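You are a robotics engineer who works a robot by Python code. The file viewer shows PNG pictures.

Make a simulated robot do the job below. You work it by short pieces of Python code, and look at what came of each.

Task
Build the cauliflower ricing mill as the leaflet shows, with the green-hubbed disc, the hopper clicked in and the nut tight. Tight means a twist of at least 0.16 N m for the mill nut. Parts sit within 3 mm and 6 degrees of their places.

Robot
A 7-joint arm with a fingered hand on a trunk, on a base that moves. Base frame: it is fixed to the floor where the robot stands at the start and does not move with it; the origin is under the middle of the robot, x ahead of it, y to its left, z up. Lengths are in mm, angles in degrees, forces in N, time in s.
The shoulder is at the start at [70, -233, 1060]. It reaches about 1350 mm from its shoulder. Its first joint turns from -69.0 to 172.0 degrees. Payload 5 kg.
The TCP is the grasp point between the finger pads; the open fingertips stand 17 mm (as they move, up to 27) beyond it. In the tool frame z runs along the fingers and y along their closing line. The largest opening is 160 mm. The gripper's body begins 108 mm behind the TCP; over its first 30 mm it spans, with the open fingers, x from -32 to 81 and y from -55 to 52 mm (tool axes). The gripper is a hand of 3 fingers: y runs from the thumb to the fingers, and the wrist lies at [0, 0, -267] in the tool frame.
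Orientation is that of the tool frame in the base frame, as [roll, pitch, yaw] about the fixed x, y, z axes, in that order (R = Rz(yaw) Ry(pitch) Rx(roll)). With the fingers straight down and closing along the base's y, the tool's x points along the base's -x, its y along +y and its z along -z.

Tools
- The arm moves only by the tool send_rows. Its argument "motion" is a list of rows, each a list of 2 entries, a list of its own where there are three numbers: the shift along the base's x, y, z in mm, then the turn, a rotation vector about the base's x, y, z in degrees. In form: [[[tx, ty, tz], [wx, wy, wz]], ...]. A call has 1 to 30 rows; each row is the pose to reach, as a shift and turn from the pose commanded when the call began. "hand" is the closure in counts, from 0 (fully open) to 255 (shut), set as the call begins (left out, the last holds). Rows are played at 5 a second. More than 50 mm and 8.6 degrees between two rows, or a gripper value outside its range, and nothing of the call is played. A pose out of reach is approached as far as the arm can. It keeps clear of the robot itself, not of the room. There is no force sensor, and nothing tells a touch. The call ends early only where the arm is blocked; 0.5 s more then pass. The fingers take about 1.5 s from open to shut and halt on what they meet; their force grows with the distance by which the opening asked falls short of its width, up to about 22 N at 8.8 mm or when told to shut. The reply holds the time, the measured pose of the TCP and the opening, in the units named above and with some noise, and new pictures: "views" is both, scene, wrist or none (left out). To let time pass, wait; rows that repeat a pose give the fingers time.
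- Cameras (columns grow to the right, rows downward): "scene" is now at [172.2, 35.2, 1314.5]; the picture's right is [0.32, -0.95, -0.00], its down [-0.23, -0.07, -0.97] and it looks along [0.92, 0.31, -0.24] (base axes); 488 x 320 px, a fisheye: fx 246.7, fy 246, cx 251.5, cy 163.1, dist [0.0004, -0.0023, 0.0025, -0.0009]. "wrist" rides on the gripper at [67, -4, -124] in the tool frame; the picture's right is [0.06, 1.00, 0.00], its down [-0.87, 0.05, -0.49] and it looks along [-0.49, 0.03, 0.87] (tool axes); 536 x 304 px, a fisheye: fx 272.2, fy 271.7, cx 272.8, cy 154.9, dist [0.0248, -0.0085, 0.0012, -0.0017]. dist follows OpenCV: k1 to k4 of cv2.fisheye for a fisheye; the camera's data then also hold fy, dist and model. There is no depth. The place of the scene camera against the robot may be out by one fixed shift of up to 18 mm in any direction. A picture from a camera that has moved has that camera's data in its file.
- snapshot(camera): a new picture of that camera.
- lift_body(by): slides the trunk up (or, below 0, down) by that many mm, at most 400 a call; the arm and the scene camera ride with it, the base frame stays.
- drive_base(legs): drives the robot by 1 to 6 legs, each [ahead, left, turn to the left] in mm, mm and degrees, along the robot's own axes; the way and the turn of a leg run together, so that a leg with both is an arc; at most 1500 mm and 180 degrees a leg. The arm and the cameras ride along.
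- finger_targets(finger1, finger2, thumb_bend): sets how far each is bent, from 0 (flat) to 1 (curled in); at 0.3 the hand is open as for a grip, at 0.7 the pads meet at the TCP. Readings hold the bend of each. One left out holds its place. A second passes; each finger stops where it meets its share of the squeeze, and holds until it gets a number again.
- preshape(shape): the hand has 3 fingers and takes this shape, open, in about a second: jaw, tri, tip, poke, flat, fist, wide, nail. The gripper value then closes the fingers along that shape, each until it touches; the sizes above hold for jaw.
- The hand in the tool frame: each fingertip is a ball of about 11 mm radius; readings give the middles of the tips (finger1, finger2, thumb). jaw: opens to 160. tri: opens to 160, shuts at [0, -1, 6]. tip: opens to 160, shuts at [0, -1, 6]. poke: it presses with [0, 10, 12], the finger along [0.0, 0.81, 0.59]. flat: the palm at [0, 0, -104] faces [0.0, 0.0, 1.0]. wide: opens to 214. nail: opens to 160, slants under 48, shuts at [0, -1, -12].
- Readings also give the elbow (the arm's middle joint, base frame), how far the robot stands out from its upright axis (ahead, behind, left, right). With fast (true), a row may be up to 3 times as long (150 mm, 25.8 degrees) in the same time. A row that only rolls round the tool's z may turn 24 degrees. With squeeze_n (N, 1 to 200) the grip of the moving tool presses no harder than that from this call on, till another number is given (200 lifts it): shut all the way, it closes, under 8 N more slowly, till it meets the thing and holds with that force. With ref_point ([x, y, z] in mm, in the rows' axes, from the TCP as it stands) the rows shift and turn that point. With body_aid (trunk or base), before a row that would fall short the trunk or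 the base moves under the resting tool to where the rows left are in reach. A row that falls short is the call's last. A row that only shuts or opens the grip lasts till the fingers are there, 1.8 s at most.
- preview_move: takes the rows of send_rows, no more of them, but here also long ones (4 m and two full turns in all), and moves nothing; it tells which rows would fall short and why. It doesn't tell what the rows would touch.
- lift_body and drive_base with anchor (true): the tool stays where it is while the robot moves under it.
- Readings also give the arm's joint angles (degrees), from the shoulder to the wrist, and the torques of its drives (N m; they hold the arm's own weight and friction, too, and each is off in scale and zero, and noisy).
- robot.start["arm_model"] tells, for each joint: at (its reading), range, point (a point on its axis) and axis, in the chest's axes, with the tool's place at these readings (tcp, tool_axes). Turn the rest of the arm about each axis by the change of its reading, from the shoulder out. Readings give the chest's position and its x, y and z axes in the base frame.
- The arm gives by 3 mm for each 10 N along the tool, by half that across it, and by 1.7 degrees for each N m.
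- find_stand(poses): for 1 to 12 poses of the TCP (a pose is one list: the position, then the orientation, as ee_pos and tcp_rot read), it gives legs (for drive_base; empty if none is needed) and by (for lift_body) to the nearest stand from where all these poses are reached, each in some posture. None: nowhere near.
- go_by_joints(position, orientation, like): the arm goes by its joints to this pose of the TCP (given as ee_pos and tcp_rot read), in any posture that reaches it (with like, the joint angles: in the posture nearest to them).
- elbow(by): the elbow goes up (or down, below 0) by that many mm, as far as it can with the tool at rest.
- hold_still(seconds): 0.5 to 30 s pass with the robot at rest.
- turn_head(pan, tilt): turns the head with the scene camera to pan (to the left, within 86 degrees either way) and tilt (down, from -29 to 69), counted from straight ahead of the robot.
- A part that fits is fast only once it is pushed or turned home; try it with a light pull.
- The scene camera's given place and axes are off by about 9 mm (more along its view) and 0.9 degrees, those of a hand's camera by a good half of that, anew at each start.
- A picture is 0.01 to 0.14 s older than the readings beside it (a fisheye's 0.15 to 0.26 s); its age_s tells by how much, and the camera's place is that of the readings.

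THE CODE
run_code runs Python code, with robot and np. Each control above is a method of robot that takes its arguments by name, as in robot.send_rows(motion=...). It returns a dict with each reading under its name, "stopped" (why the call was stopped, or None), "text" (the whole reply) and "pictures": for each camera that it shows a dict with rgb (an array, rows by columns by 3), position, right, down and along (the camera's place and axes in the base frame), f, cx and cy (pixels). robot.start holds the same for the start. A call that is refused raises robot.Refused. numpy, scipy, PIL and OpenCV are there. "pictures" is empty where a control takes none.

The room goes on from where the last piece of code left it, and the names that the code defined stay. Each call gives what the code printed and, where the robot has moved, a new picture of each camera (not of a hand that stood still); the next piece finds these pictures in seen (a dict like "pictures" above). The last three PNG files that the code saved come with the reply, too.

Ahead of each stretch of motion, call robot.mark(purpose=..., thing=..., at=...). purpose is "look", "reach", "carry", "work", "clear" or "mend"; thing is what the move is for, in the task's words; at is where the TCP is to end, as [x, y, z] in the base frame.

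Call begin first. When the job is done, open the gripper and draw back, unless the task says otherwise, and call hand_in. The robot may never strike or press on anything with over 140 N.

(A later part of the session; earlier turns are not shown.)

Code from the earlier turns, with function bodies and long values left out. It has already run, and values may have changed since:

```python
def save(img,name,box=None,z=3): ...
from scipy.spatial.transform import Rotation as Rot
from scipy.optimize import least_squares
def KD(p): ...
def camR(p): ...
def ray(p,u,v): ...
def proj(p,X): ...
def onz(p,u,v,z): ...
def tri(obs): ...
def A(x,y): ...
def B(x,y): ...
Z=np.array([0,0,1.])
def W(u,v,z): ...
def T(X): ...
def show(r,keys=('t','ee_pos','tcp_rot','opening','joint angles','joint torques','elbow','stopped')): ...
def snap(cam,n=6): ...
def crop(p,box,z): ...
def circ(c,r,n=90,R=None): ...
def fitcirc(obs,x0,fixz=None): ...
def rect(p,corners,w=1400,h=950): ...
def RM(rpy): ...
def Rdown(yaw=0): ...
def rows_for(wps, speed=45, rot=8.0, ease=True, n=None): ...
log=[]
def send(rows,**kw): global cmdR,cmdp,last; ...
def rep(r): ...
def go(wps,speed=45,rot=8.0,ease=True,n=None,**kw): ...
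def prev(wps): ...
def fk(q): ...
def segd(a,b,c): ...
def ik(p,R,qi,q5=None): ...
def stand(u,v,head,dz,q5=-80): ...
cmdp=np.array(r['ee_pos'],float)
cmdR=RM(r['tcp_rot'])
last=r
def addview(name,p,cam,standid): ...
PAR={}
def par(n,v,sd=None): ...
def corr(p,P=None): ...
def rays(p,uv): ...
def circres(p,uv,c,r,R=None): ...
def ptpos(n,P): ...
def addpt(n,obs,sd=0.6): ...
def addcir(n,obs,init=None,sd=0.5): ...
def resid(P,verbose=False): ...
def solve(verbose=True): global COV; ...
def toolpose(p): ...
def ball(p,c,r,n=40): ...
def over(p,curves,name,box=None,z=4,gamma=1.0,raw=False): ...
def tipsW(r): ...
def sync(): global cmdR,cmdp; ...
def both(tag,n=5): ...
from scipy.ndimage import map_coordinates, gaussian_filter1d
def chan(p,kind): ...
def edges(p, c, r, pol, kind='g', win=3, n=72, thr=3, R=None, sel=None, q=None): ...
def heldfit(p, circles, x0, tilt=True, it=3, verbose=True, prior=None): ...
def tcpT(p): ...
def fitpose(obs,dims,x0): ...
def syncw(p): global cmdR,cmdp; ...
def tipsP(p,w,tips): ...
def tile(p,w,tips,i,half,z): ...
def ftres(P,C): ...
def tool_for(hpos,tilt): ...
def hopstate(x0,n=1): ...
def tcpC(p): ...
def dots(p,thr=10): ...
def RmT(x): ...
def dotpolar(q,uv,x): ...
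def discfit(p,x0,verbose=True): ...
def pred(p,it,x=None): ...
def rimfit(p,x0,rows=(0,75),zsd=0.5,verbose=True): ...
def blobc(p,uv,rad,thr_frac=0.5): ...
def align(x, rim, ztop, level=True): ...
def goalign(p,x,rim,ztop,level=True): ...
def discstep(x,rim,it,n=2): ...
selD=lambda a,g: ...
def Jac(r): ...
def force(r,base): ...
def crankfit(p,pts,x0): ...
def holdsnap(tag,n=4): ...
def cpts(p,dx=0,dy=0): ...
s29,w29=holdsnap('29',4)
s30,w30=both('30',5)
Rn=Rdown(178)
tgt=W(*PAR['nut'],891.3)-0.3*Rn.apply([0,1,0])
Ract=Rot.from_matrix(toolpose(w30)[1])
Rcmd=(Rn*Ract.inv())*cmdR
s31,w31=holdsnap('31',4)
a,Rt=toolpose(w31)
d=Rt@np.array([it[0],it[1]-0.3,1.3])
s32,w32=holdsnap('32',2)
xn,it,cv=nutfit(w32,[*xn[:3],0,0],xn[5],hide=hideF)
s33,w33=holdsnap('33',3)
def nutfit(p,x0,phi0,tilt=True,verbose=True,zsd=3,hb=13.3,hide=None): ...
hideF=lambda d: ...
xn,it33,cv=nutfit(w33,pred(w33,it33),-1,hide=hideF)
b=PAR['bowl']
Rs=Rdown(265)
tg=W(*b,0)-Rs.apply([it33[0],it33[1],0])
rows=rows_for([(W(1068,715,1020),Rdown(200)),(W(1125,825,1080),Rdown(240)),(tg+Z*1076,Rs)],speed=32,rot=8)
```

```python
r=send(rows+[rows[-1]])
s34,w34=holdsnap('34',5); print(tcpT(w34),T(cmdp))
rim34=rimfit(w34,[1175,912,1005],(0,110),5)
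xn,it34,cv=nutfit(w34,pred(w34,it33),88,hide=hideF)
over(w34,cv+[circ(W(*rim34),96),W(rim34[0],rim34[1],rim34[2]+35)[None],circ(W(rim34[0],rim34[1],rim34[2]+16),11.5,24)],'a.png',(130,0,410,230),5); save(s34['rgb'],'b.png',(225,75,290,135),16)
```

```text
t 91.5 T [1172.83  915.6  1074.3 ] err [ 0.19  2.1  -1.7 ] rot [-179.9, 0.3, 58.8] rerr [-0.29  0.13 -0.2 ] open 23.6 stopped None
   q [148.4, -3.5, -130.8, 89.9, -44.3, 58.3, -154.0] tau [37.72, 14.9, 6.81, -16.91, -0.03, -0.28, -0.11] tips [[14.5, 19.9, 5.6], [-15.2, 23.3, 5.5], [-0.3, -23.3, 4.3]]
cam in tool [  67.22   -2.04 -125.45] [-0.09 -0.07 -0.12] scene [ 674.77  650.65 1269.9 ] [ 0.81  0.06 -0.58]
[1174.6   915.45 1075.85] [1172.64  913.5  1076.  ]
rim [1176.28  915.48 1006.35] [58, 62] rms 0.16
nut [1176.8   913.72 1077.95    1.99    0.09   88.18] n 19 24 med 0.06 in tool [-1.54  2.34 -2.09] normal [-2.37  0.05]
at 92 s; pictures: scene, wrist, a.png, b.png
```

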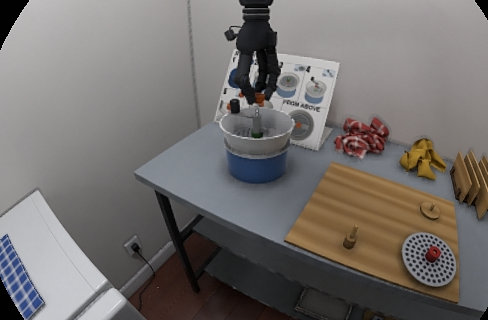

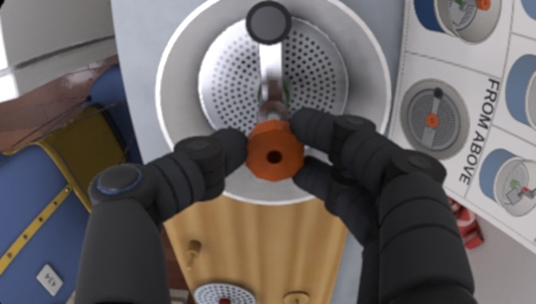

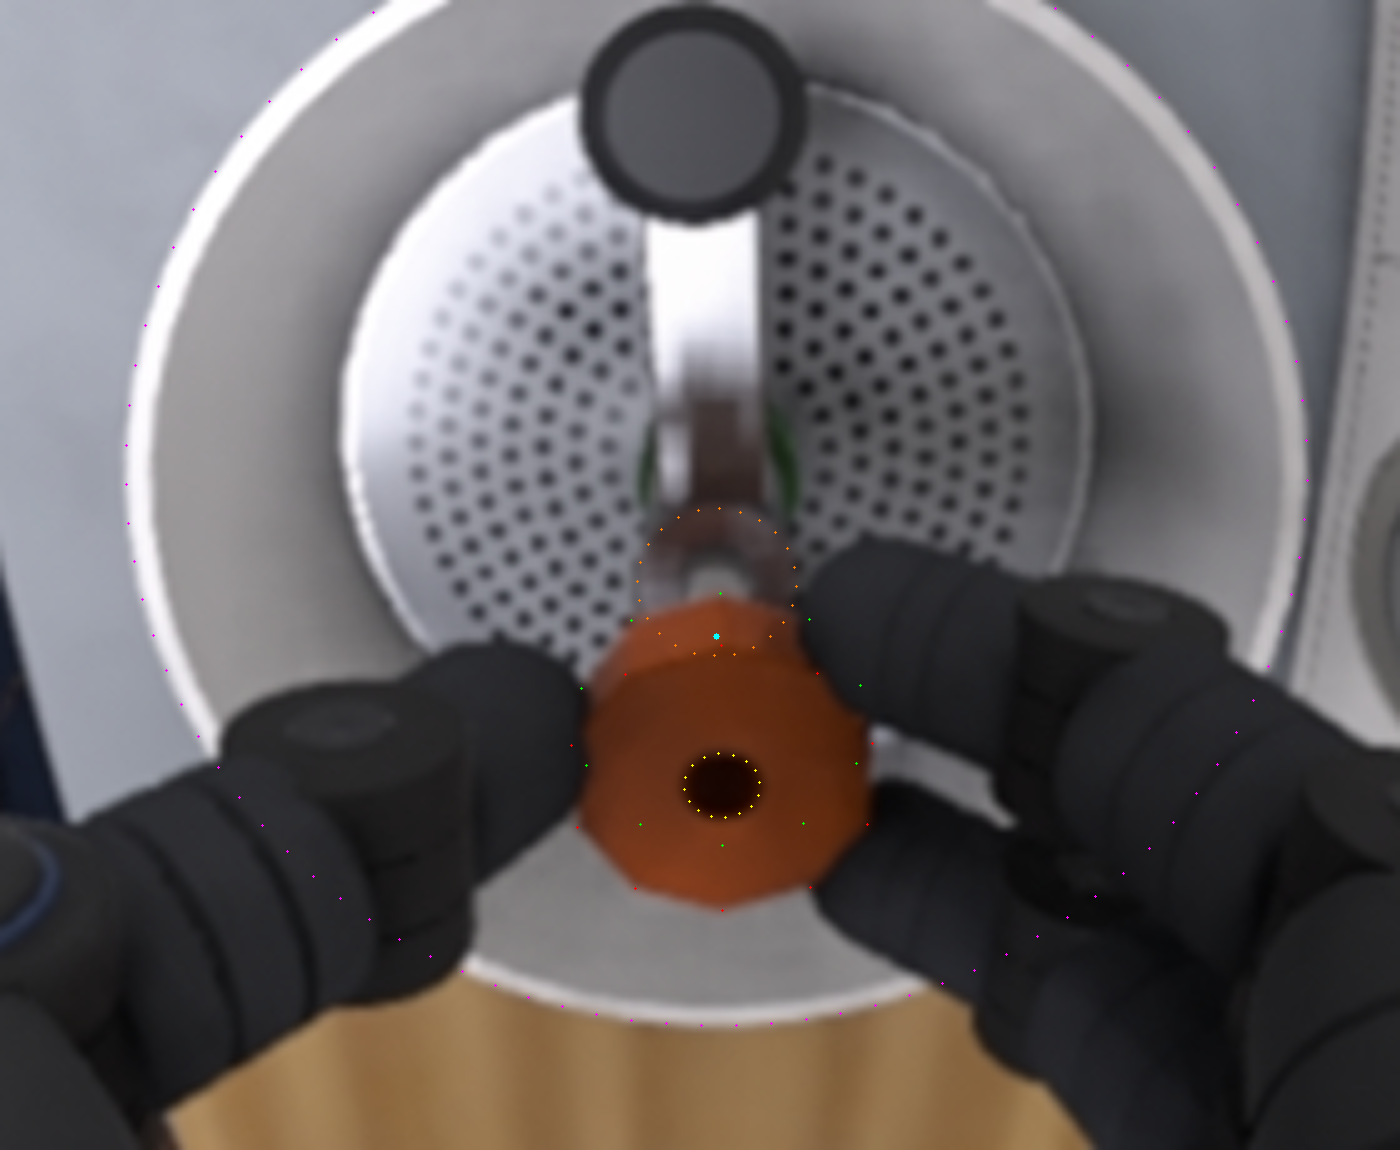

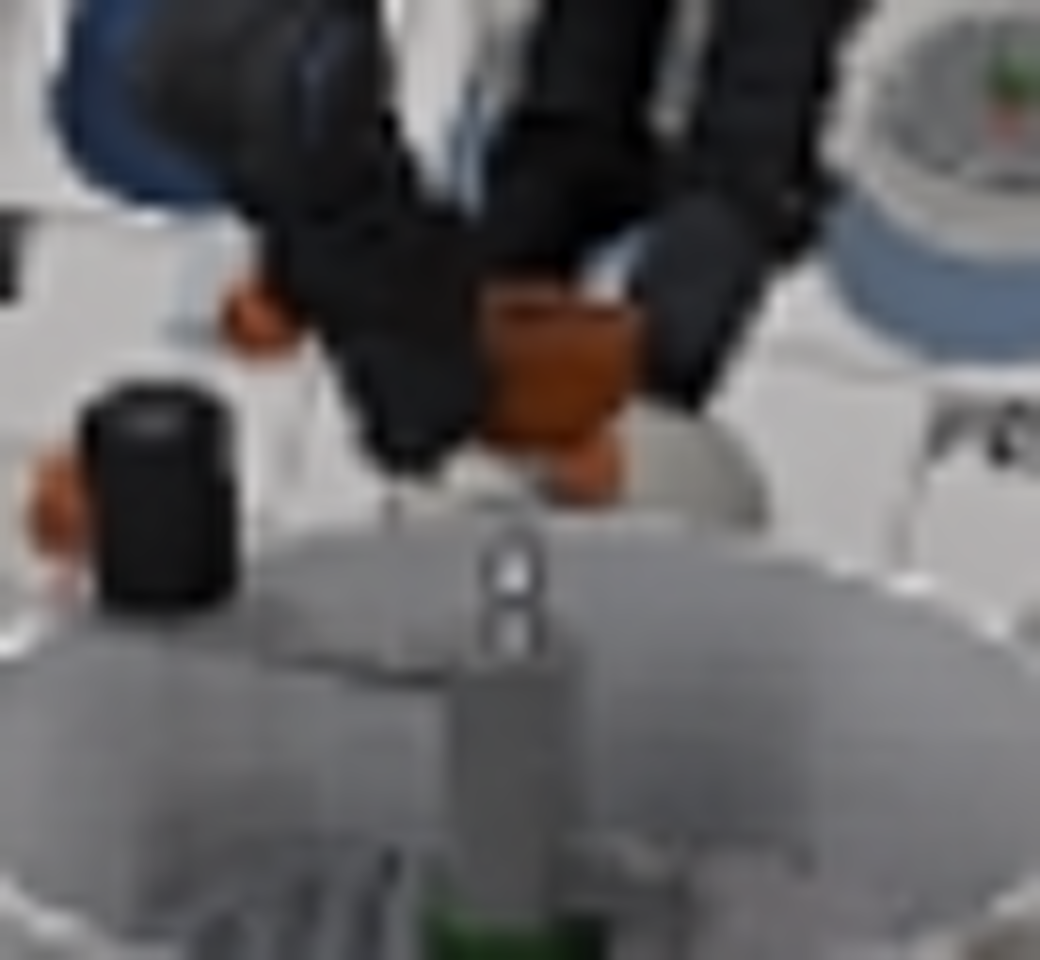

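```python
a,Rt=toolpose(w34); NT=np.array([-1.9,2.4,-1.4])
xn_=np.r_[T(a+Rt@NT),1.0,0]
P,R=goalign(w34,xn_,rim34-[0.2,0.1,0],57)
rows=rows_for([(P+Z*6,R),(P,R)],speed=6)
r=send(rows+[rows[-1]])
s35,w35=holdsnap('35',5); print(tcpT(w35),T(cmdp))
rim35=rimfit(w35,rim34,(0,110),5)
xn,it35,cv=nutfit(w35,pred(w35,it34),88,hide=hideF); a,Rt=toolpose(w35); print('nut - rim',T(a+Rt@NT)-rim35,xn[:3]-rim35)
over(w35,cv+[circ(W(*rim35),96),W(rim35[0],rim35[1],rim35[2]+35)[None],circ(W(rim35[0],rim35[1],rim35[2]+16),11.5,24)],'a.png',(200,60,350,200),8); save(s35['rgb'],'b.png',(235,82,280,127),22)
zt=cmdR.apply([0,0,1.])
for rr_ in ([[[0.5,0.5,-0.5],list(zt*20)]],[[[0.5,0.5,-0.5],[0,0,-20]]]):
    try: print(robot.preview_move(motion=rr_)['text'][:80])
    except Exception as e: print('ERR',e)
```

```text
shift [ -0.55   2.11 -13.94]
t 92.6 T [1174.15  918.36 1060.3 ] err [ 2.06  2.75 -1.76] rot [-179.9, 1.1, 58.9] rerr [-0.09  0.2  -0.1 ] open 23.5 stopped None
   q [147.6, -4.1, -131.0, 90.1, -44.3, 57.7, -153.7] tau [37.57, 15.23, 6.66, -16.96, -0.01, -0.35, -0.13] tips [[14.5, 19.9, 5.6], [-15.2, 23.3, 5.5], [-0.3, -23.3, 4.3]]
cam in tool [  64.99   -5.11 -123.56] [-0.   -0.17 -0.06] scene [ 674.72  650.51 1269.9 ] [ 0.81  0.06 -0.58]
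[1172.43  916.45 1059.91] [1172.09  915.6  1062.06]
rim [1173.98  913.   1005.39] [55, 60] rms 0.22
nut [1174.69  915.07 1062.14   -0.25    0.95   88.45] n 19 24 med 0.08 in tool [-1.21  2.36 -2.23] normal [-0.78  0.65]
nut - rim [ 0.68  1.37 55.94] [ 0.71  2.08 56.75]
every row is in reach
fingertips at the last pose, as now bent (base frame): [[1
every row is in reach
fingertips at the last pose, as now bent (base frame): [[1
at 93 s; pictures: scene, wrist, a.png, b.png
```

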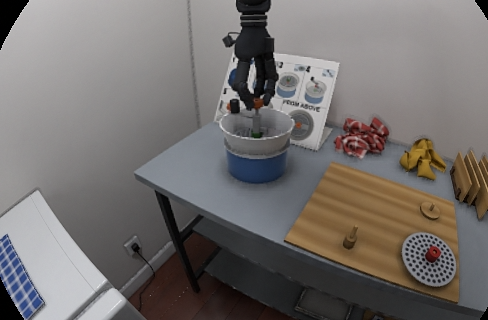

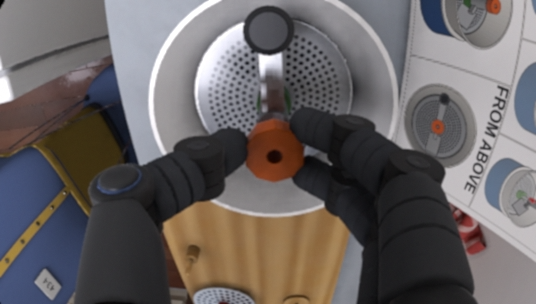

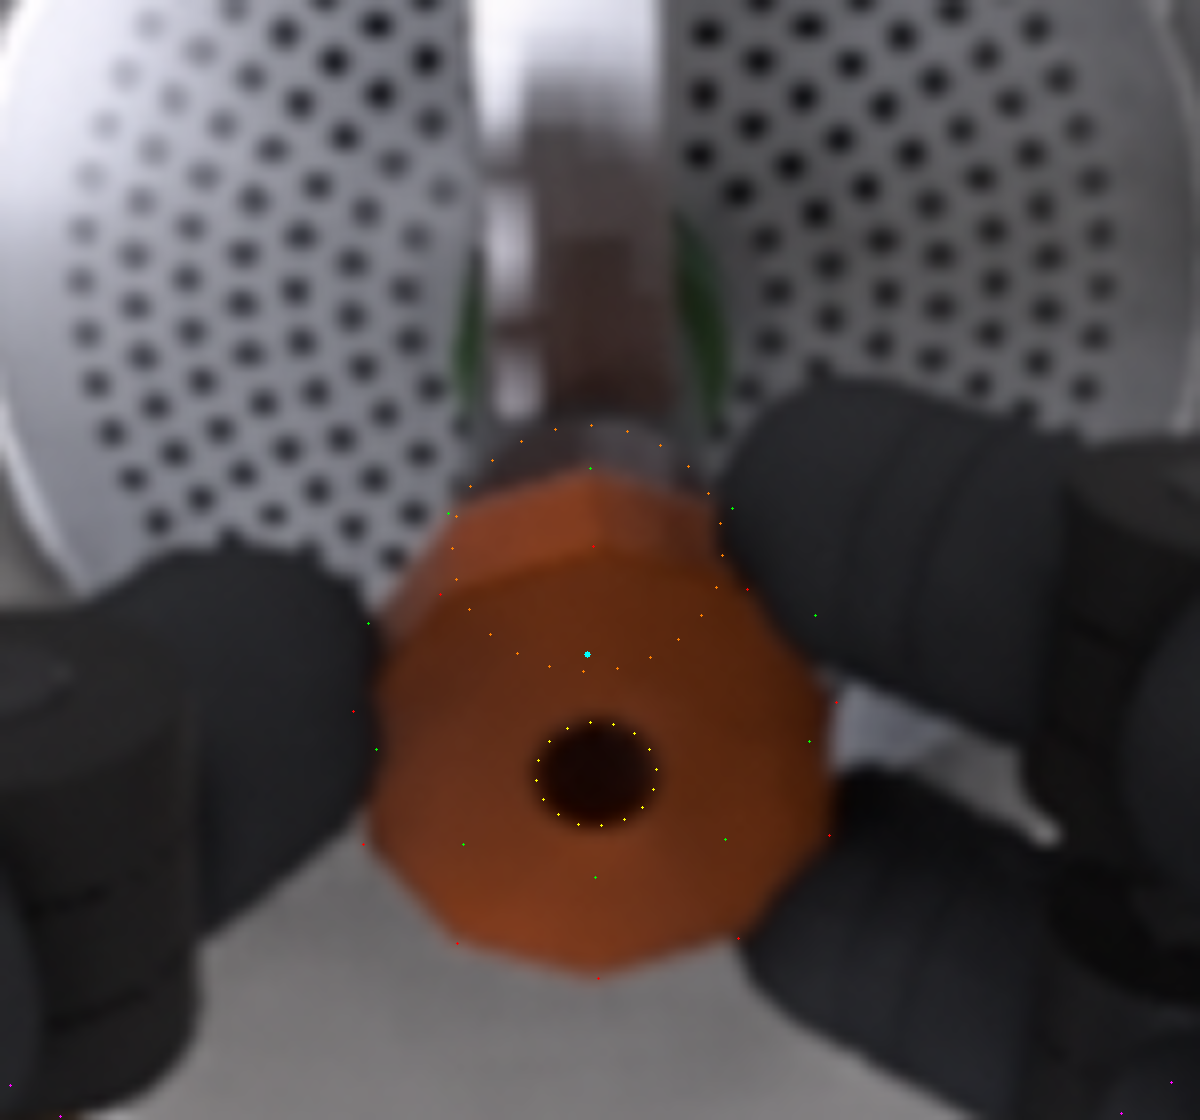

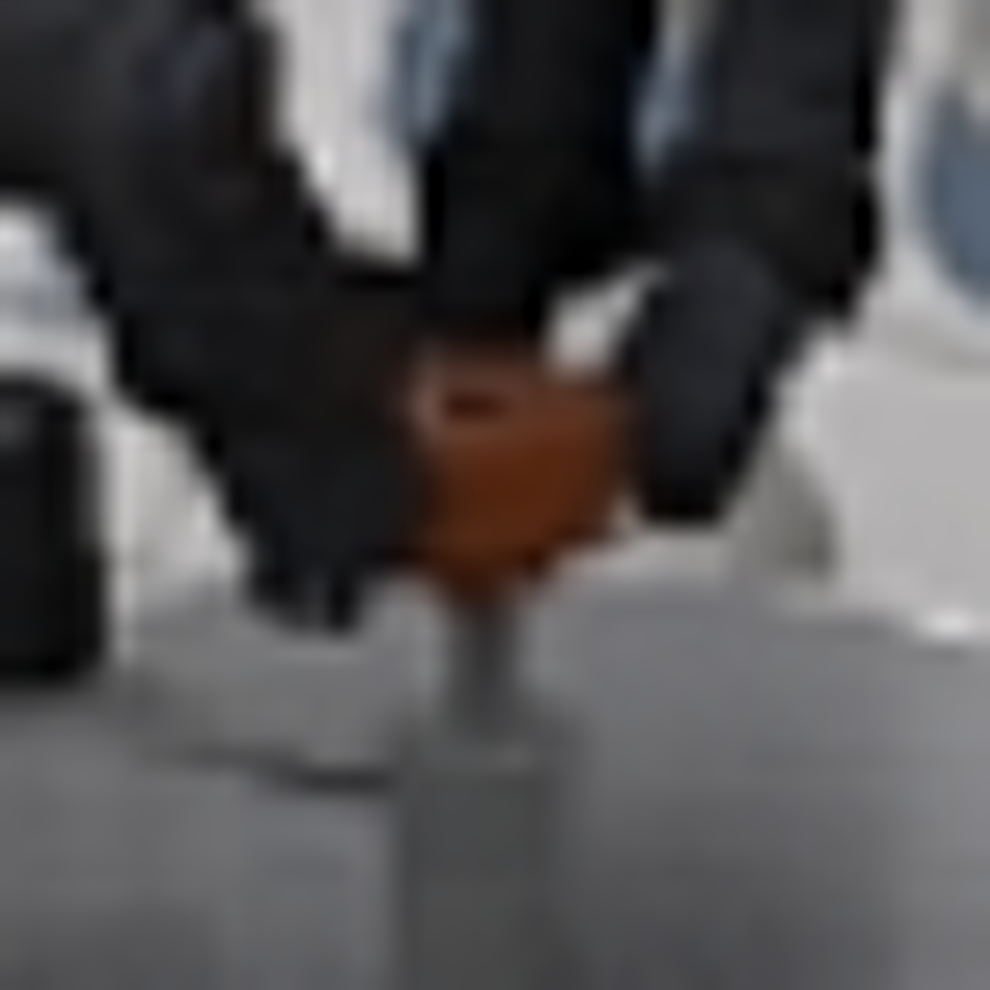

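```python
base=np.mean([l['joint torques'] for l in log[-2:]],0)
def nutstate(n=2,show=True):
    w=snap('wrist',n); w.update(cam='w',stand=2,name='q'); a,Rt=toolpose(w)
    rim=rimfit(w,[*T(a)[:2],1005.5],(0,110),3,False)
    an=np.degrees(np.arctan2(*(T(Rt[:,0])[[1,0]])))
    x,it,cv=nutfit(w,pred(w,NT),an+3,verbose=False,hide=hideF)
    if show: print('   nut-rim',x[:3]-rim,'fixed',T(a+Rt@NT)-rim,'in tool',it,'tilt',x[3:5],'phi-rel %.1f'%(x[5]-an),'tcp-rim',T(a)-rim,'cmd',T(cmdp))
    return w,x,it,rim,cv
d=W(-0.6,-1.3,0)
r=send([[list(d-Z*z),[0,0,0]] for z in (0,0.5,2,3.5,5,5)]); print(force(last,base))
wq,xn,it,rimq,cv=nutstate()
over(wq,cv,'a.png',(200,60,350,200),8); save(snap('scene',4)['rgb'],'b.png',(235,82,280,127),22)
```

```text
t 93.9 T [1170.91  916.11 1056.4 ] err [-0.59  1.81 -0.66] rot [-179.9, 1.1, 58.9] rerr [-0.09  0.2  -0.1 ] open 23.5 stopped None
   q [147.5, -3.8, -130.9, 90.7, -44.2, 57.1, -153.4] tau [37.53, 15.02, 6.61, -15.68, -0.14, -0.08, -0.09] tips [[14.5, 19.9, 5.6], [-14.9, 24.6, 6.0], [-0.3, -23.3, 4.3]]
[0.72 0.86 1.2  0.03]
   nut-rim [-0.31  0.29 53.85] fixed [-0.38 -0.32 53.11] in tool [-1.3   2.41 -2.16] tilt [-0.09  0.9 ] phi-rel 2.4 tcp-rim [-2.61  1.76 51.68] cmd [1171.49  914.3  1057.06]
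at 94 s; pictures: scene, wrist, a.png, b.png
```

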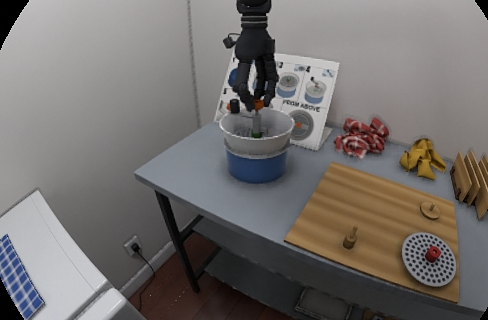

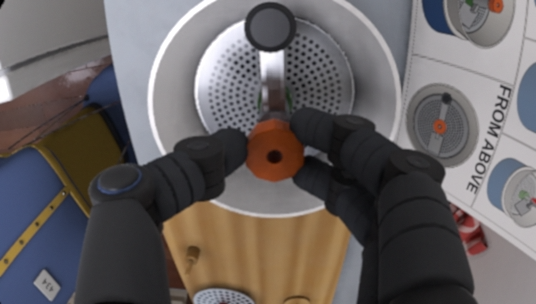

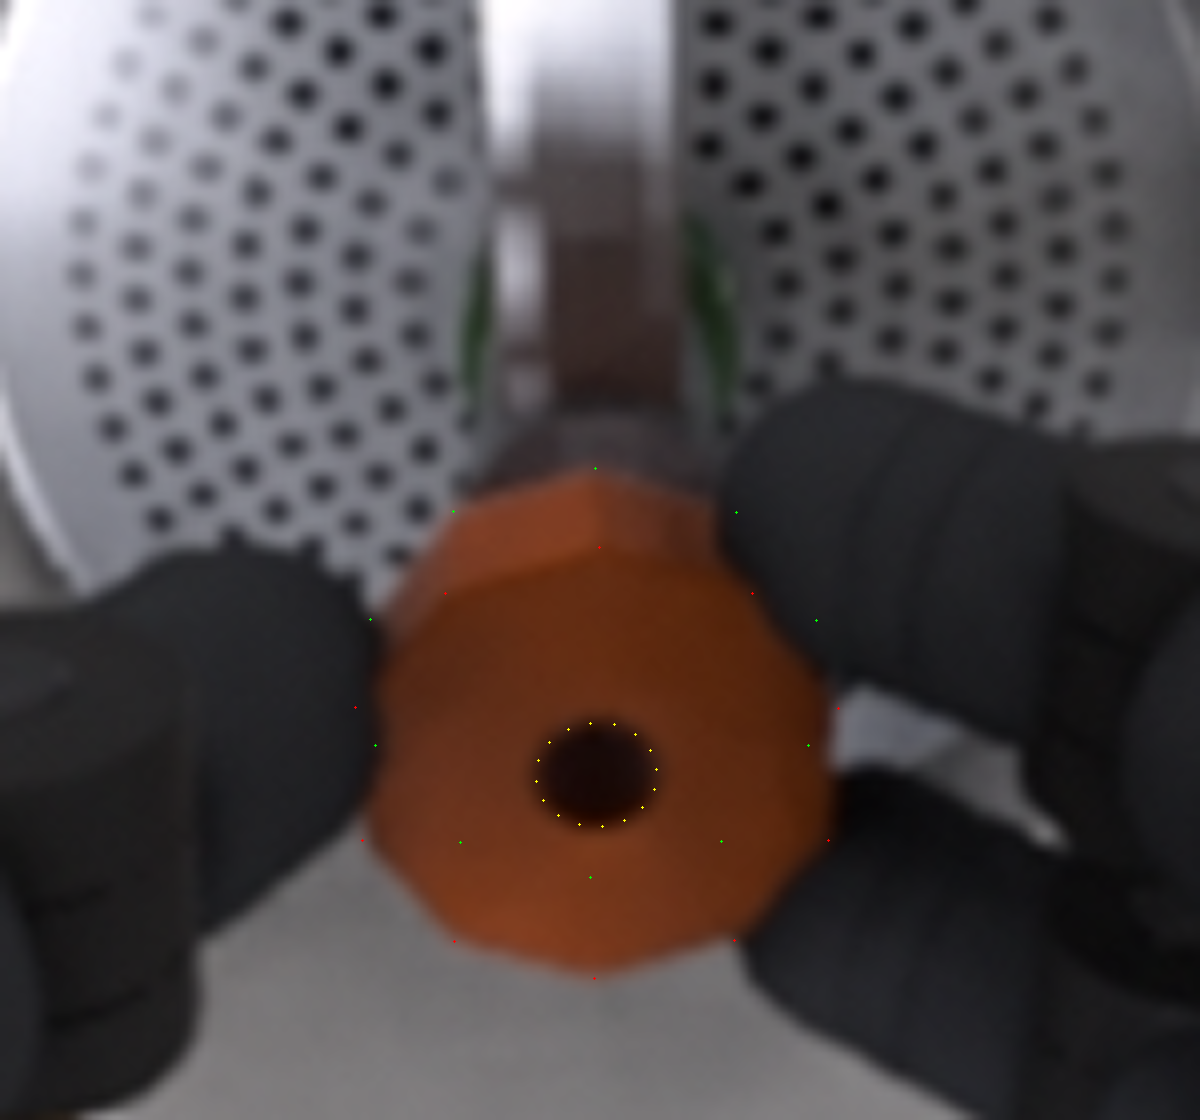

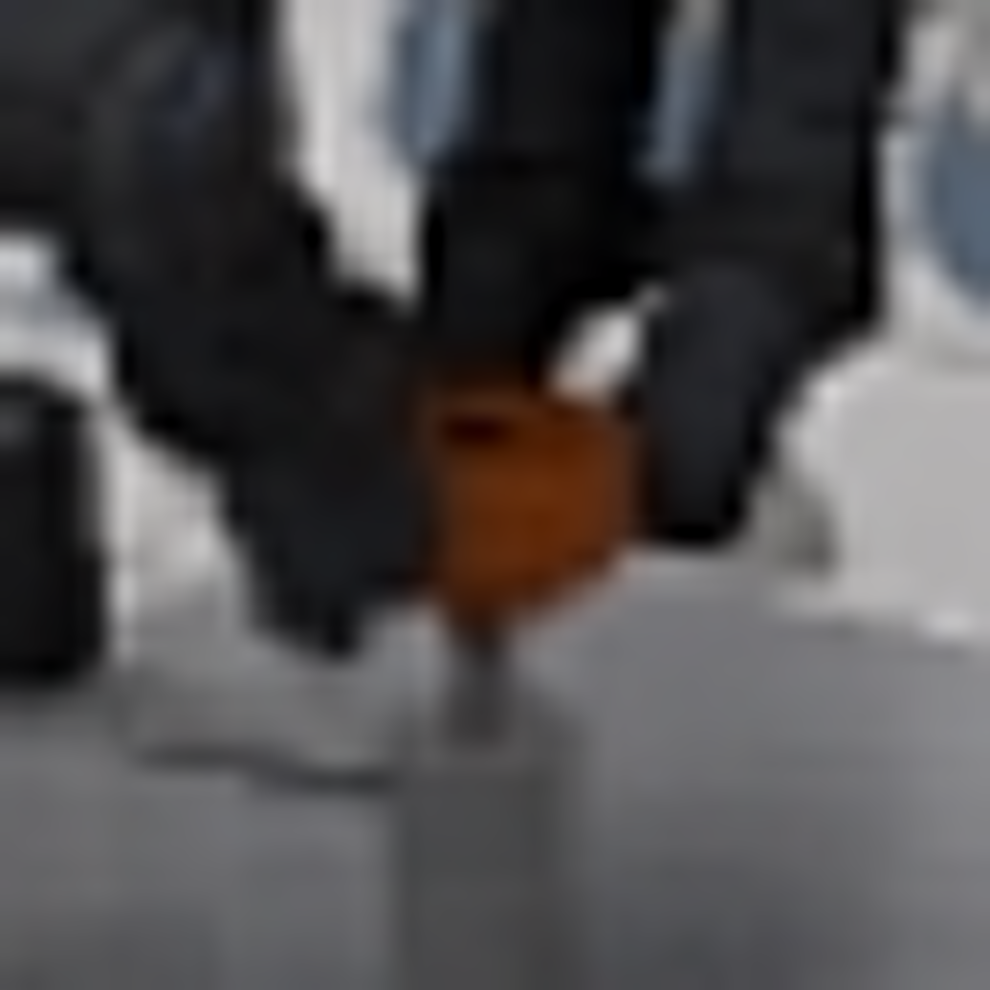

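```python
r=send([[list(W(0.2,0.1,-z)),[0,0,0]] for z in (1.5,3,3)]); print(force(last,base))
wq,xn,it,rimq,cv=nutstate()
```

```text
t 94.6 T [1171.05  916.51 1052.7 ] err [-0.65  2.11 -1.36] rot [-179.9, 1.1, 58.9] rerr [-0.09  0.2  -0.1 ] open 23.5 stopped None
   q [147.3, -3.8, -130.8, 90.9, -44.1, 56.8, -153.3] tau [38.14, 15.03, 6.52, -15.57, -0.28, -0.1, -0.05] tips [[14.5, 19.9, 5.6], [-14.9, 24.6, 6.0], [-0.3, -23.3, 4.3]]
[0.57 1.19 1.13 0.07]
   nut-rim [-0.18 -0.26 50.89] fixed [-0.25 -0.82 50.17] in tool [-1.34  2.42 -2.13] tilt [1.09 1.34] phi-rel 2.7 tcp-rim [-2.48  1.26 48.75] cmd [1171.69  914.4  1054.06]
at 95 s; pictures: scene, wrist
```

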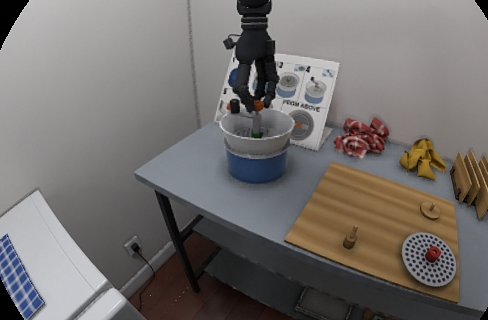

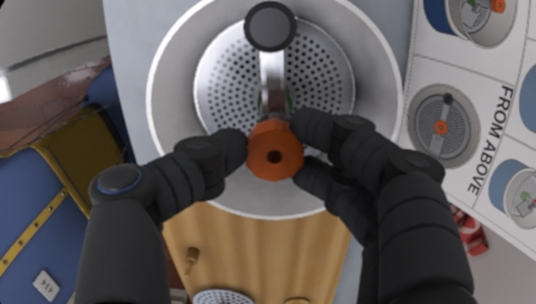

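```python
r=send([[list(W(0,0.1,-z)),[0,0,0]] for z in (1.5,3,3)]); print(force(last,base))
wq,xn,it,rimq,cv=nutstate()
save(snap('scene',4)['rgb'],'b.png',(235,82,280,127),22)
```

```text
t 95.3 T [1169.84  916.92 1050.5 ] err [-1.85  2.42 -0.56] rot [-179.9, 1.1, 58.9] rerr [-0.09  0.2  -0.1 ] open 23.5 stopped None
   q [147.2, -3.8, -130.8, 91.0, -44.1, 56.6, -153.1] tau [38.51, 14.36, 7.19, -15.27, -0.04, -0.03, -0.09] tips [[14.5, 19.9, 5.6], [-14.9, 24.6, 6.0], [-0.3, -23.3, 4.3]]
[1.2  0.48 1.47 0.03]
   nut-rim [-0.27  0.31 48.21] fixed [-0.36 -0.48 47.13] in tool [-1.13  2.42 -2.5 ] tilt [0.41 0.54] phi-rel 2.9 tcp-rim [-2.59  1.61 45.71] cmd [1171.69  914.5  1051.06]
at 95 s; pictures: scene, wrist, b.png
```

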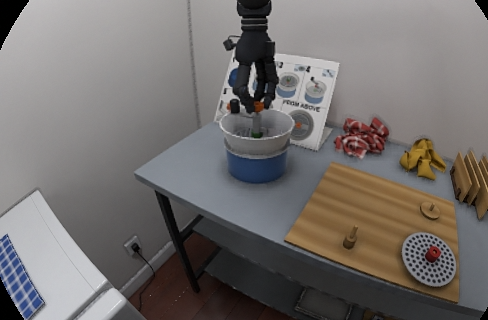

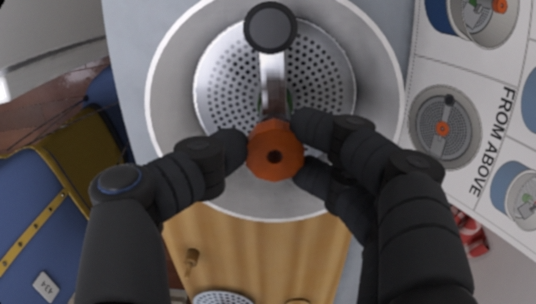

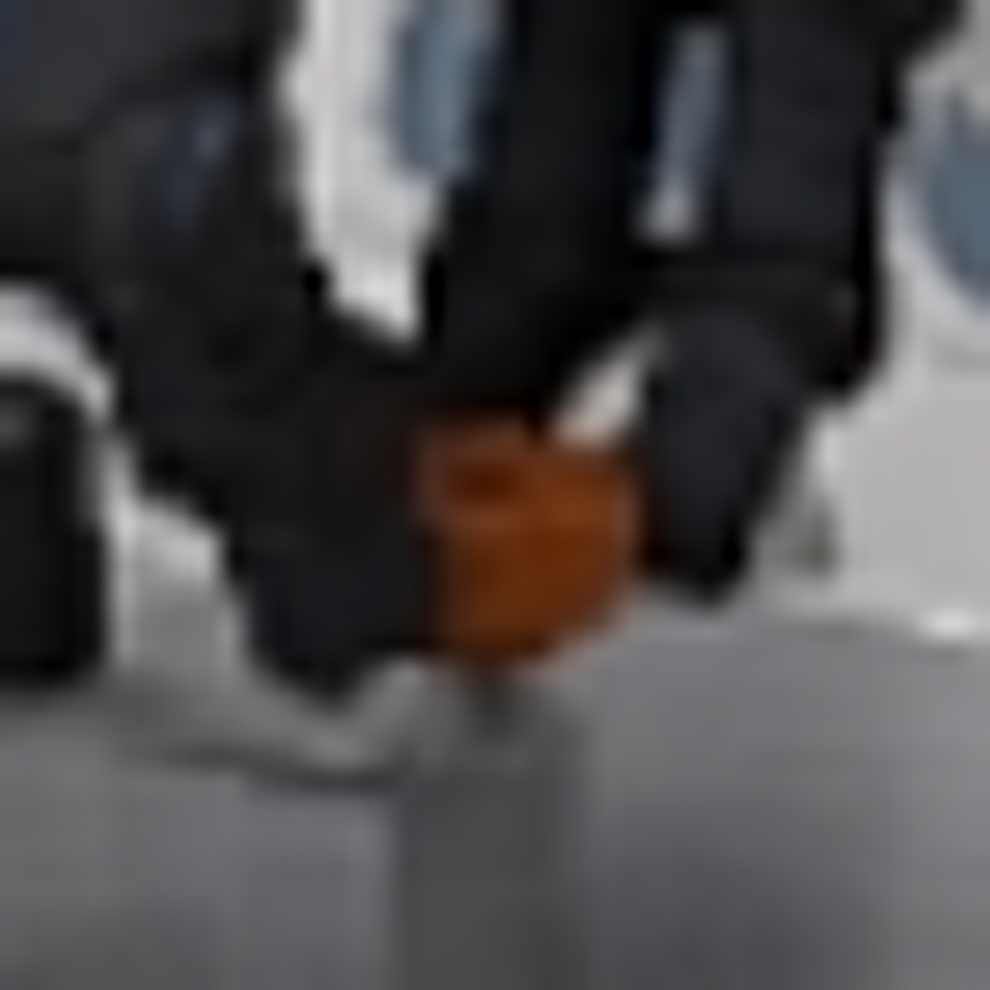

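```python
for k in range(3):
    r=send([[list(W(0.1,0,-z)),[0,0,0]] for z in (1.5,3)]); f=force(last,base); print(f)
    if f[2]>3.5: break
wq,xn,it,rimq,cv=nutstate()
save(snap('scene',4)['rgb'],'b.png',(235,82,280,127),22)
```

```text
t 96.1 T [1171.19  917.36 1046.1 ] err [-0.6   2.85 -1.96] rot [-180.0, 1.1, 58.9] rerr [-0.1  0.1 -0.1] open 23.2 stopped None
   q [146.9, -3.8, -130.7, 91.3, -44.0, 56.1, -152.9] tau [39.44, 14.75, 7.69, -16.07, 0.09, 0.1, -0.04] tips [[14.5, 19.9, 5.6], [-14.9, 24.6, 6.0], [-0.3, -23.3, 4.3]]
[ 1.83  0.04 -0.43  0.08]
t 96.5 T [1171.05  917.4  1045.8 ] err [-0.84  2.9   0.74] rot [179.8, 1.0, 58.7] rerr [-0.01 -0.11 -0.3 ] open 23.2 stopped None
   q [146.9, -3.8, -130.7, 91.4, -44.0, 55.8, -152.8] tau [35.4, 11.63, 7.43, -14.48, 0.59, 0.14, -0.08] tips [[14.5, 19.9, 5.6], [-14.9, 24.6, 6.0], [-0.4, -22.1, 4.4]]
[ 2.55 -1.72  4.88  0.04]
   nut-rim [-0.16  0.33 42.76] fixed [-0.3  -0.19 41.69] in tool [-1.39  2.49 -2.49] tilt [ 1.21 -0.83] phi-rel 3.8 tcp-rim [-2.52  1.9  40.25] cmd [1171.89  914.5  1045.06]
at 97 s; pictures: scene, wrist, b.png
```

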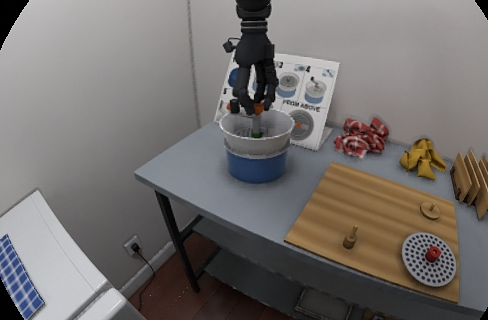

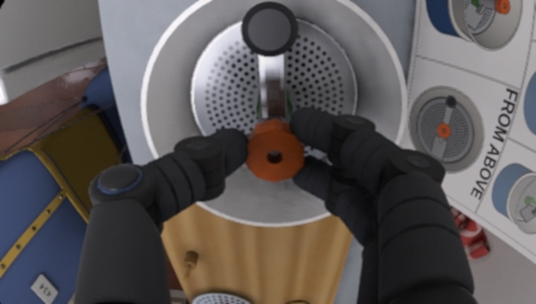

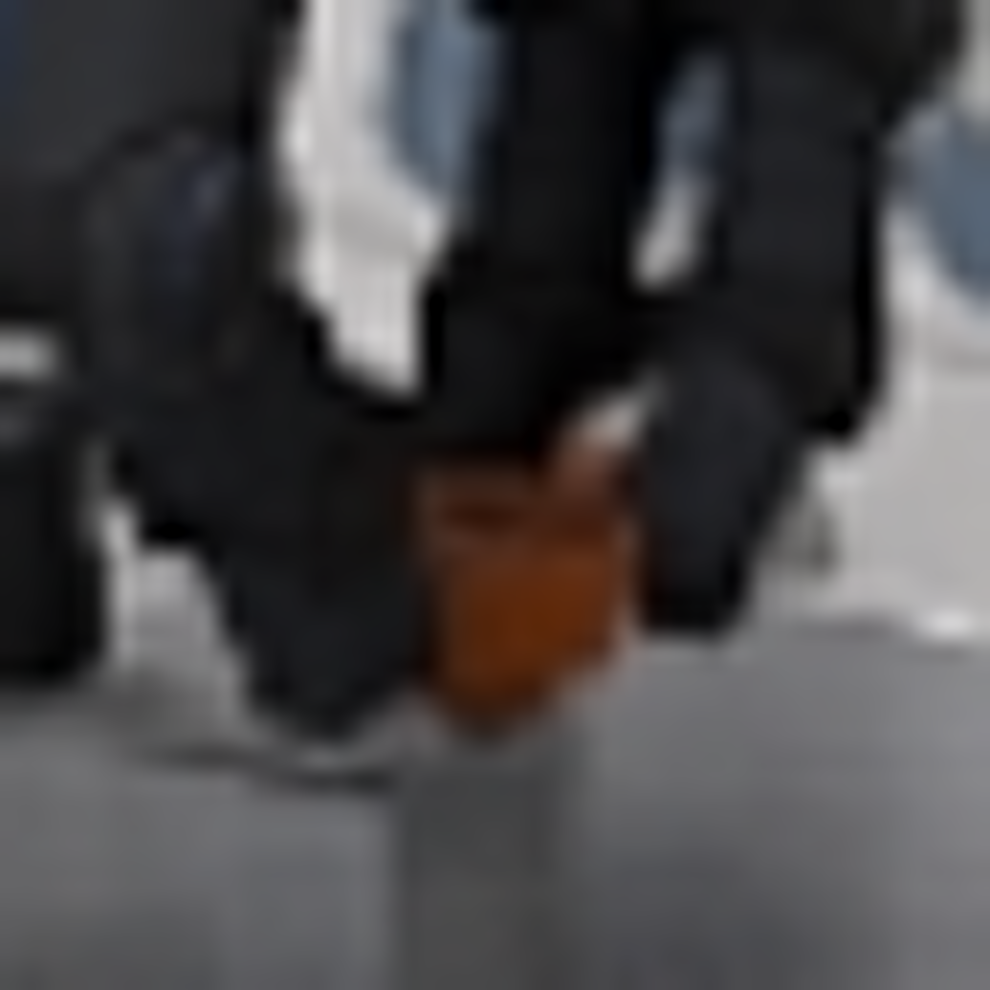

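```python
def toolpt(p,u,v,xp):
    a,Rt=toolpose(p); q=dict(p); q['name']='x'; q=corr(q); d=Rt.T@ray(q,u,v); o=Rt.T@(q['position']-a); return o+d*(xp-o[0])/d[0]
C=crop(w34,(130,0),5)
for n,q,xs in (('thumb joint c',(340,720),(10,13)),('thumb joint out',(225,752),(10,13)),('f1 joint c',(1122,605),(25,28)),('f1 joint out',(1228,637),(25,28)),('f1 joint low',(1110,577),(25,28))):
    print(n,[toolpt(*C(*q),x) for x in xs])
K=tri([(corr(w34),*C(693,113)[1:]),(corr(w29),*crop(w29,(150,0),5)(605,1122)[1:])]); print('knob top',T(K[0]),K[1],T(K[0])-[1175,912.2,1005.6])
a,Rt=toolpose(w34); print(T(onz(corr(w34),*C(693,113)[1:],1050))-rim34, T(onz(corr(w34),*C(693,224)[1:],1047))-rim34)
```

```text
thumb joint c [array([ 10.  , -36.45, -12.42]), array([ 13.  , -34.79, -18.2 ])]
thumb joint out [array([ 10.  , -46.21, -19.98]), array([ 13.  , -44.08, -25.4 ])]
f1 joint c [array([25.  , 40.45, -9.45]), array([ 28.  ,  37.68, -17.29])]
f1 joint out [array([ 25.  ,  49.56, -15.89]), array([ 28.  ,  46.2 , -23.32])]
f1 joint low [array([25.  , 41.39, -1.54]), array([28.  , 38.55, -9.89])]
knob top [1175.88  982.92 1045.99] [array([-0.7,  0. ]), array([-0.6, -0. ])] [ 0.88 70.72 40.39]
[ 0.09 67.54 43.65] [-0.52 54.55 40.65]
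at 97 s; pictures: none, as the robot has not moved
```

```python
NA=np.array([-1.6,2.45,-2.0])
def turnrows(deg,feed,step=20,shift=(0,0)):
    n=max(1,int(np.ceil(abs(deg)/step))); c=cmdR.apply(NA); rows=[]
    for i in range(1,n+1):
        t=i/n; Rz=Rot.from_rotvec([0,0,-deg*t],degrees=True)
        d=c-Rz.apply(c)-Z*feed*t+W(shift[0],shift[1],0)*min(1,2*t); rows.append([list(map(float,d)),[0,0,float(-deg*t)]])
    return rows
robot.mark(purpose='work',thing='mill nut',at=list(map(float,cmdp-Z*5)))
base=np.array([39.0,14.7,7.2,-16.3,-0.05,-0.3,-0.09])
try:
    r=send(turnrows(120,0.8,shift=(0.3,-0.2)))
except robot.Refused as e:
    print('refused',e); r=send(turnrows(120,0.8,8.5,shift=(0.3,-0.2)))
print(force(last,base)); wq,xn,it,rimq,cv=nutstate()
over(wq,cv,'a.png',(130,0,410,230),4); save(snap('scene',4)['rgb'],'b.png',(225,82,290,137),15)
```

```text
t 98.1 T [1177.69  914.52 1045.1 ] err [0.51 0.88 0.84] rot [179.9, 0.9, -60.8] rerr [-0.07 -0.07  0.2 ] open 23.1 stopped None
   q [134.0, 3.0, -111.9, 87.4, -72.6, 45.1, -47.3] tau [41.12, 6.72, 12.51, -9.98, -0.08, 0.98, -0.05] tips [[14.5, 19.9, 5.6], [-14.0, 22.6, 6.2], [-0.3, -23.6, 3.9]]
[ 6.49 -0.57  5.71  0.03]
   nut-rim [ 0.37 -0.11 42.47] fixed [-0.19  0.05 41.11] in tool [-1.37  2.21 -2.77] tilt [-0.61  0.62] phi-rel 4.1 tcp-rim [ 2.72  0.95 39.68] cmd [1177.18  913.64 1044.26]
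at 98 s; pictures: scene, wrist, a.png, b.png
```

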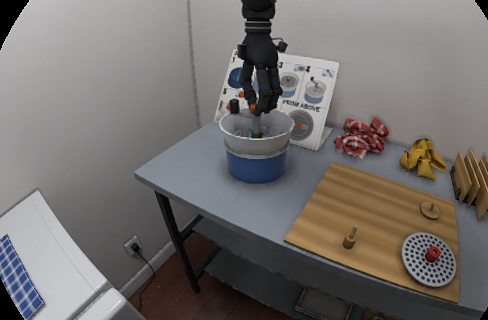

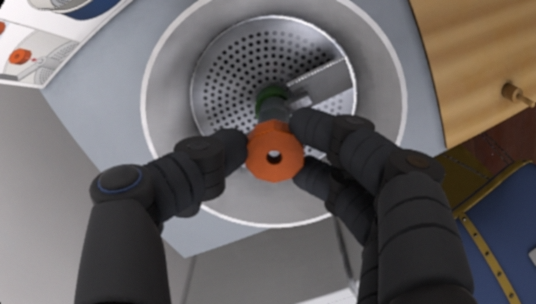

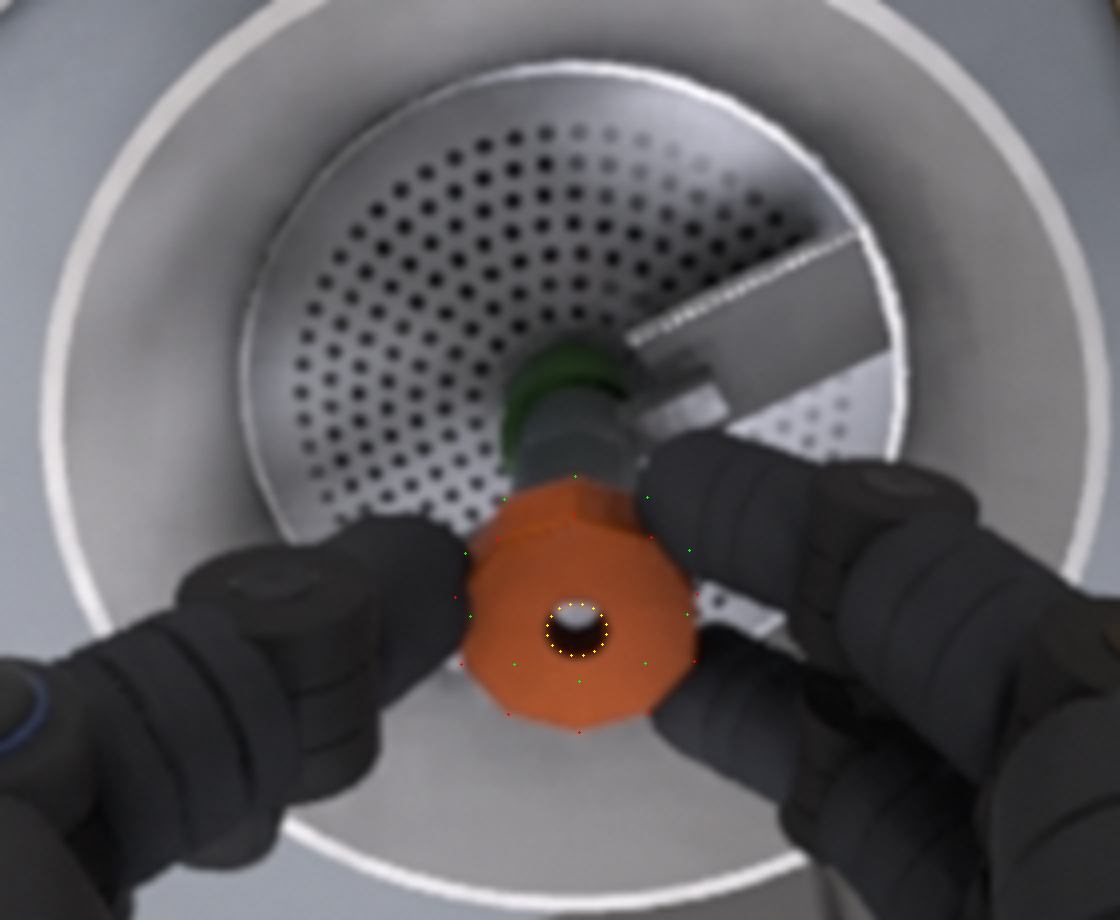

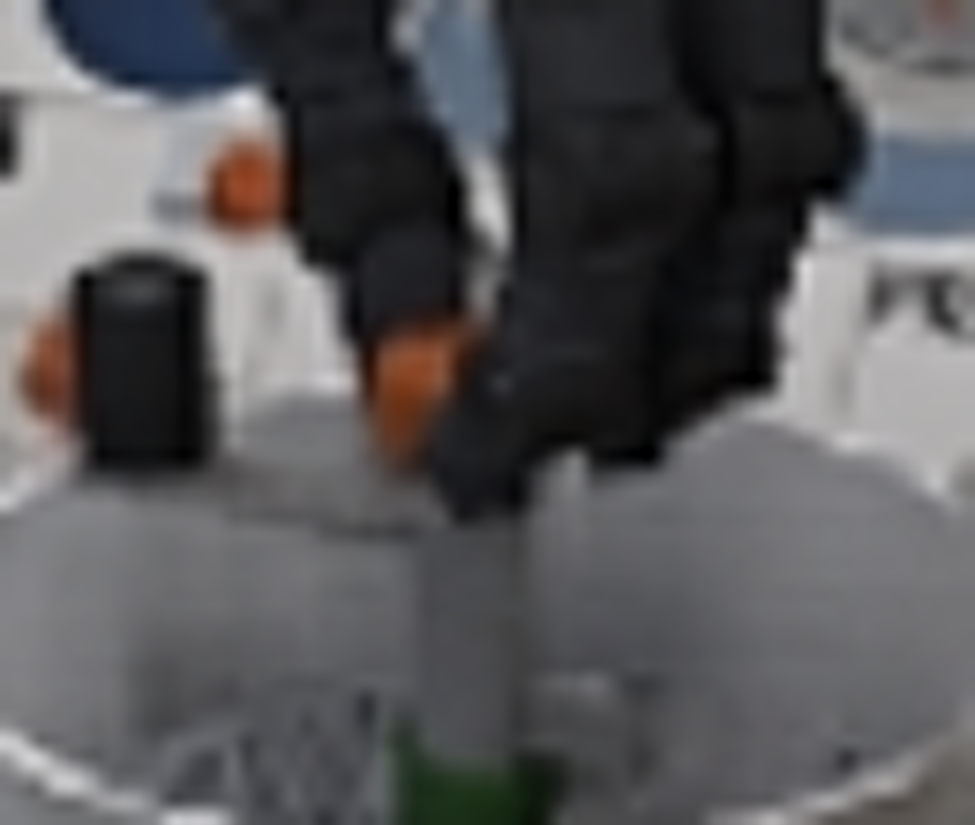

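```python
free_t=[9.8,12.0,12.9,18.2,25.0,27.6,28.5,38.9,42.3,43.7,47.5,51.9,53.0,54.4,55.9,59.9,63.3,64.8,65.5,69.3,72.3,73.3,80.3,83.5,84.7,85.2,88.2,91.5,92.6]
FR=[l for l in log if round(l['t'],1) in free_t]; print(len(FR))
def feats(r):
    q=np.array(r['joint angles']); a,Rt,pts,ax=fk(q); P_=[pts[3],pts[5],a,a+Rt[:,0]*100]
    F=[]
    for j in range(7):
        f=[np.cross(ax[j],(p-pts[j])/1000)[2] for p in P_]
        F.append([1]+(f if j<3 else [0]+f[1:] if j==3 else [0,0]+f[2:] if j<6 else [0,0,0,0]))
    return np.array(F)
FF=np.array([feats(l) for l in FR]); TT=np.array([l['joint torques'] for l in FR]); CO_=[]
for j in range(7):
    A_=FF[:,j]; c=np.linalg.solve(A_.T@A_+1e-5*np.eye(5),A_.T@TT[:,j]); CO_.append(c); print(j,c,(A_@c-TT[:,j]).std().round(3))
CO_=np.array(CO_)
def free(r): return (feats(r)*CO_).sum(1)
def F(r=None):
    r=r or last; return force(r,free(r))
for l in log[-8:]: print(l['t'],F(l),l['joint torques'][6])
```

```text
29
0 [-2.45 58.09 -1.53 36.66 -0.44] 0.53
1 [ 2.25 67.   -1.48 31.23 -2.8 ] 0.414
2 [  1.19 -70.91  30.32   8.96   2.07] 0.384
3 [-1.16  0.   31.48  7.27 -1.78] 0.318
4 [ 0.02  0.    0.   12.53  0.04] 0.065
5 [-0.3   0.    0.    5.21  0.06] 0.062
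6 [-0.09  0.    0.    0.    0.  ] 0.034
91.5 [-0.03  0.27  0.14 -0.02] -0.11
92.6 [-0.31  0.04  0.24 -0.04] -0.13
93.9 [ 0.51  0.97  1.26 -0.  ] -0.09
94.6 [0.33 1.3  1.16 0.04] -0.05
95.3 [ 0.96  0.58  1.48 -0.  ] -0.09
96.1 [ 1.56  0.14 -0.46  0.05] -0.04
96.5 [ 2.3  -1.63  4.83  0.01] -0.08
98.1 [4.84 0.72 4.44 0.04] -0.05
at 98 s; pictures: none, as the robot has not moved
```

```python
def tipdepth(w):
    im=w['rgb'].astype(float); sub=im[135:180,255:295]; m=np.clip(sub[...,2]-0.75*sub[...,0],0,None); m=np.clip(m-8,0,None)
    ys,xs=np.mgrid[135:180,255:295]; x,it,cv=nutfit(w,pred(w,NT),np.degrees(np.arctan2(*(T(toolpose(w)[1][:,0])[[1,0]])))+3,verbose=False,hide=hideF); c=proj(corr(w),W(*x[:3]))[0]
    m=m*(np.hypot(xs-c[0],ys-c[1])<9); return m.sum(),(m*ys).sum()/max(m.sum(),1)-c[1]
print(tipdepth(wq))
f=F(); r=send(turnrows(100,0.6,shift=(f[0]/6,f[1]/6))); f=F(); print(f); wq,xn,it,rimq,cv=nutstate(); print(tipdepth(wq))
if abs(f[3])<0.12:
    dg=min(110,160-last['joint angles'][6])
    r=send(turnrows(dg,0.6+(3.5-f[2])/3.3*0.7,shift=(f[0]/6,f[1]/6))); f=F(); print(dg,f); wq,xn,it,rimq,cv=nutstate(); print(tipdepth(wq))
over(wq,cv,'a.png',(130,0,410,230),4); save(snap('scene',4)['rgb'],'b.png',(225,82,290,137),15)
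```

```text
(np.float64(1028.75), np.float64(-3.444205202842113))
t 99.7 T [1174.48  910.62 1043.9 ] err [-1.45  0.8   0.24] rot [179.6, 1.0, -161.1] rerr [ 0.22  0.22 -0.09] open 23.1 stopped None
   q [131.8, 4.4, -107.8, 88.4, -76.4, 41.2, 52.6] tau [41.7, 6.55, 12.12, -12.92, 0.83, -1.26, -0.16] tips [[15.1, 19.4, 6.6], [-14.0, 22.6, 6.2], [-0.3, -23.6, 3.9]]
[-3.03 -3.4   4.71 -0.06]
   nut-rim [ 0.1  -0.09 41.27] fixed [-0.08  0.36 40.44] in tool [-1.72  1.95 -2.24] tilt [-0.29  0.73] phi-rel 3.6 tcp-rim [ 0.29 -2.66 38.99] cmd [1175.93  909.81 1043.66]
(np.float64(0.0), np.float64(-157.13729498909817))
t 101.5 T [1171.87  913.68 1043.4 ] err [-0.03  1.35  0.09] rot [179.8, 1.1, 91.6] rerr [-0.04 -0.15  0.  ] open 23.5 stopped None
   q [135.1, 1.9, -112.5, 88.1, -72.6, 44.9, 161.1] tau [38.42, 11.82, 8.75, -11.6, -0.73, -0.22, -0.12] tips [[15.1, 19.4, 6.6], [-14.0, 22.6, 6.2], [-0.3, -23.6, 3.9]]
107.4 [-0.42  2.92  4.84 -0.03]
   nut-rim [-0.52  0.36 41.38] fixed [-0.09  0.55 39.9 ] in tool [-1.9   1.93 -2.88] tilt [ 0.46 -0.29] phi-rel 4.0 tcp-rim [-3.09  1.1  38.46] cmd [1171.9   912.34 1043.31]
(np.float64(0.0), np.float64(-158.00122387742832))
at 101 s; pictures: scene, wrist, a.png, b.png
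```

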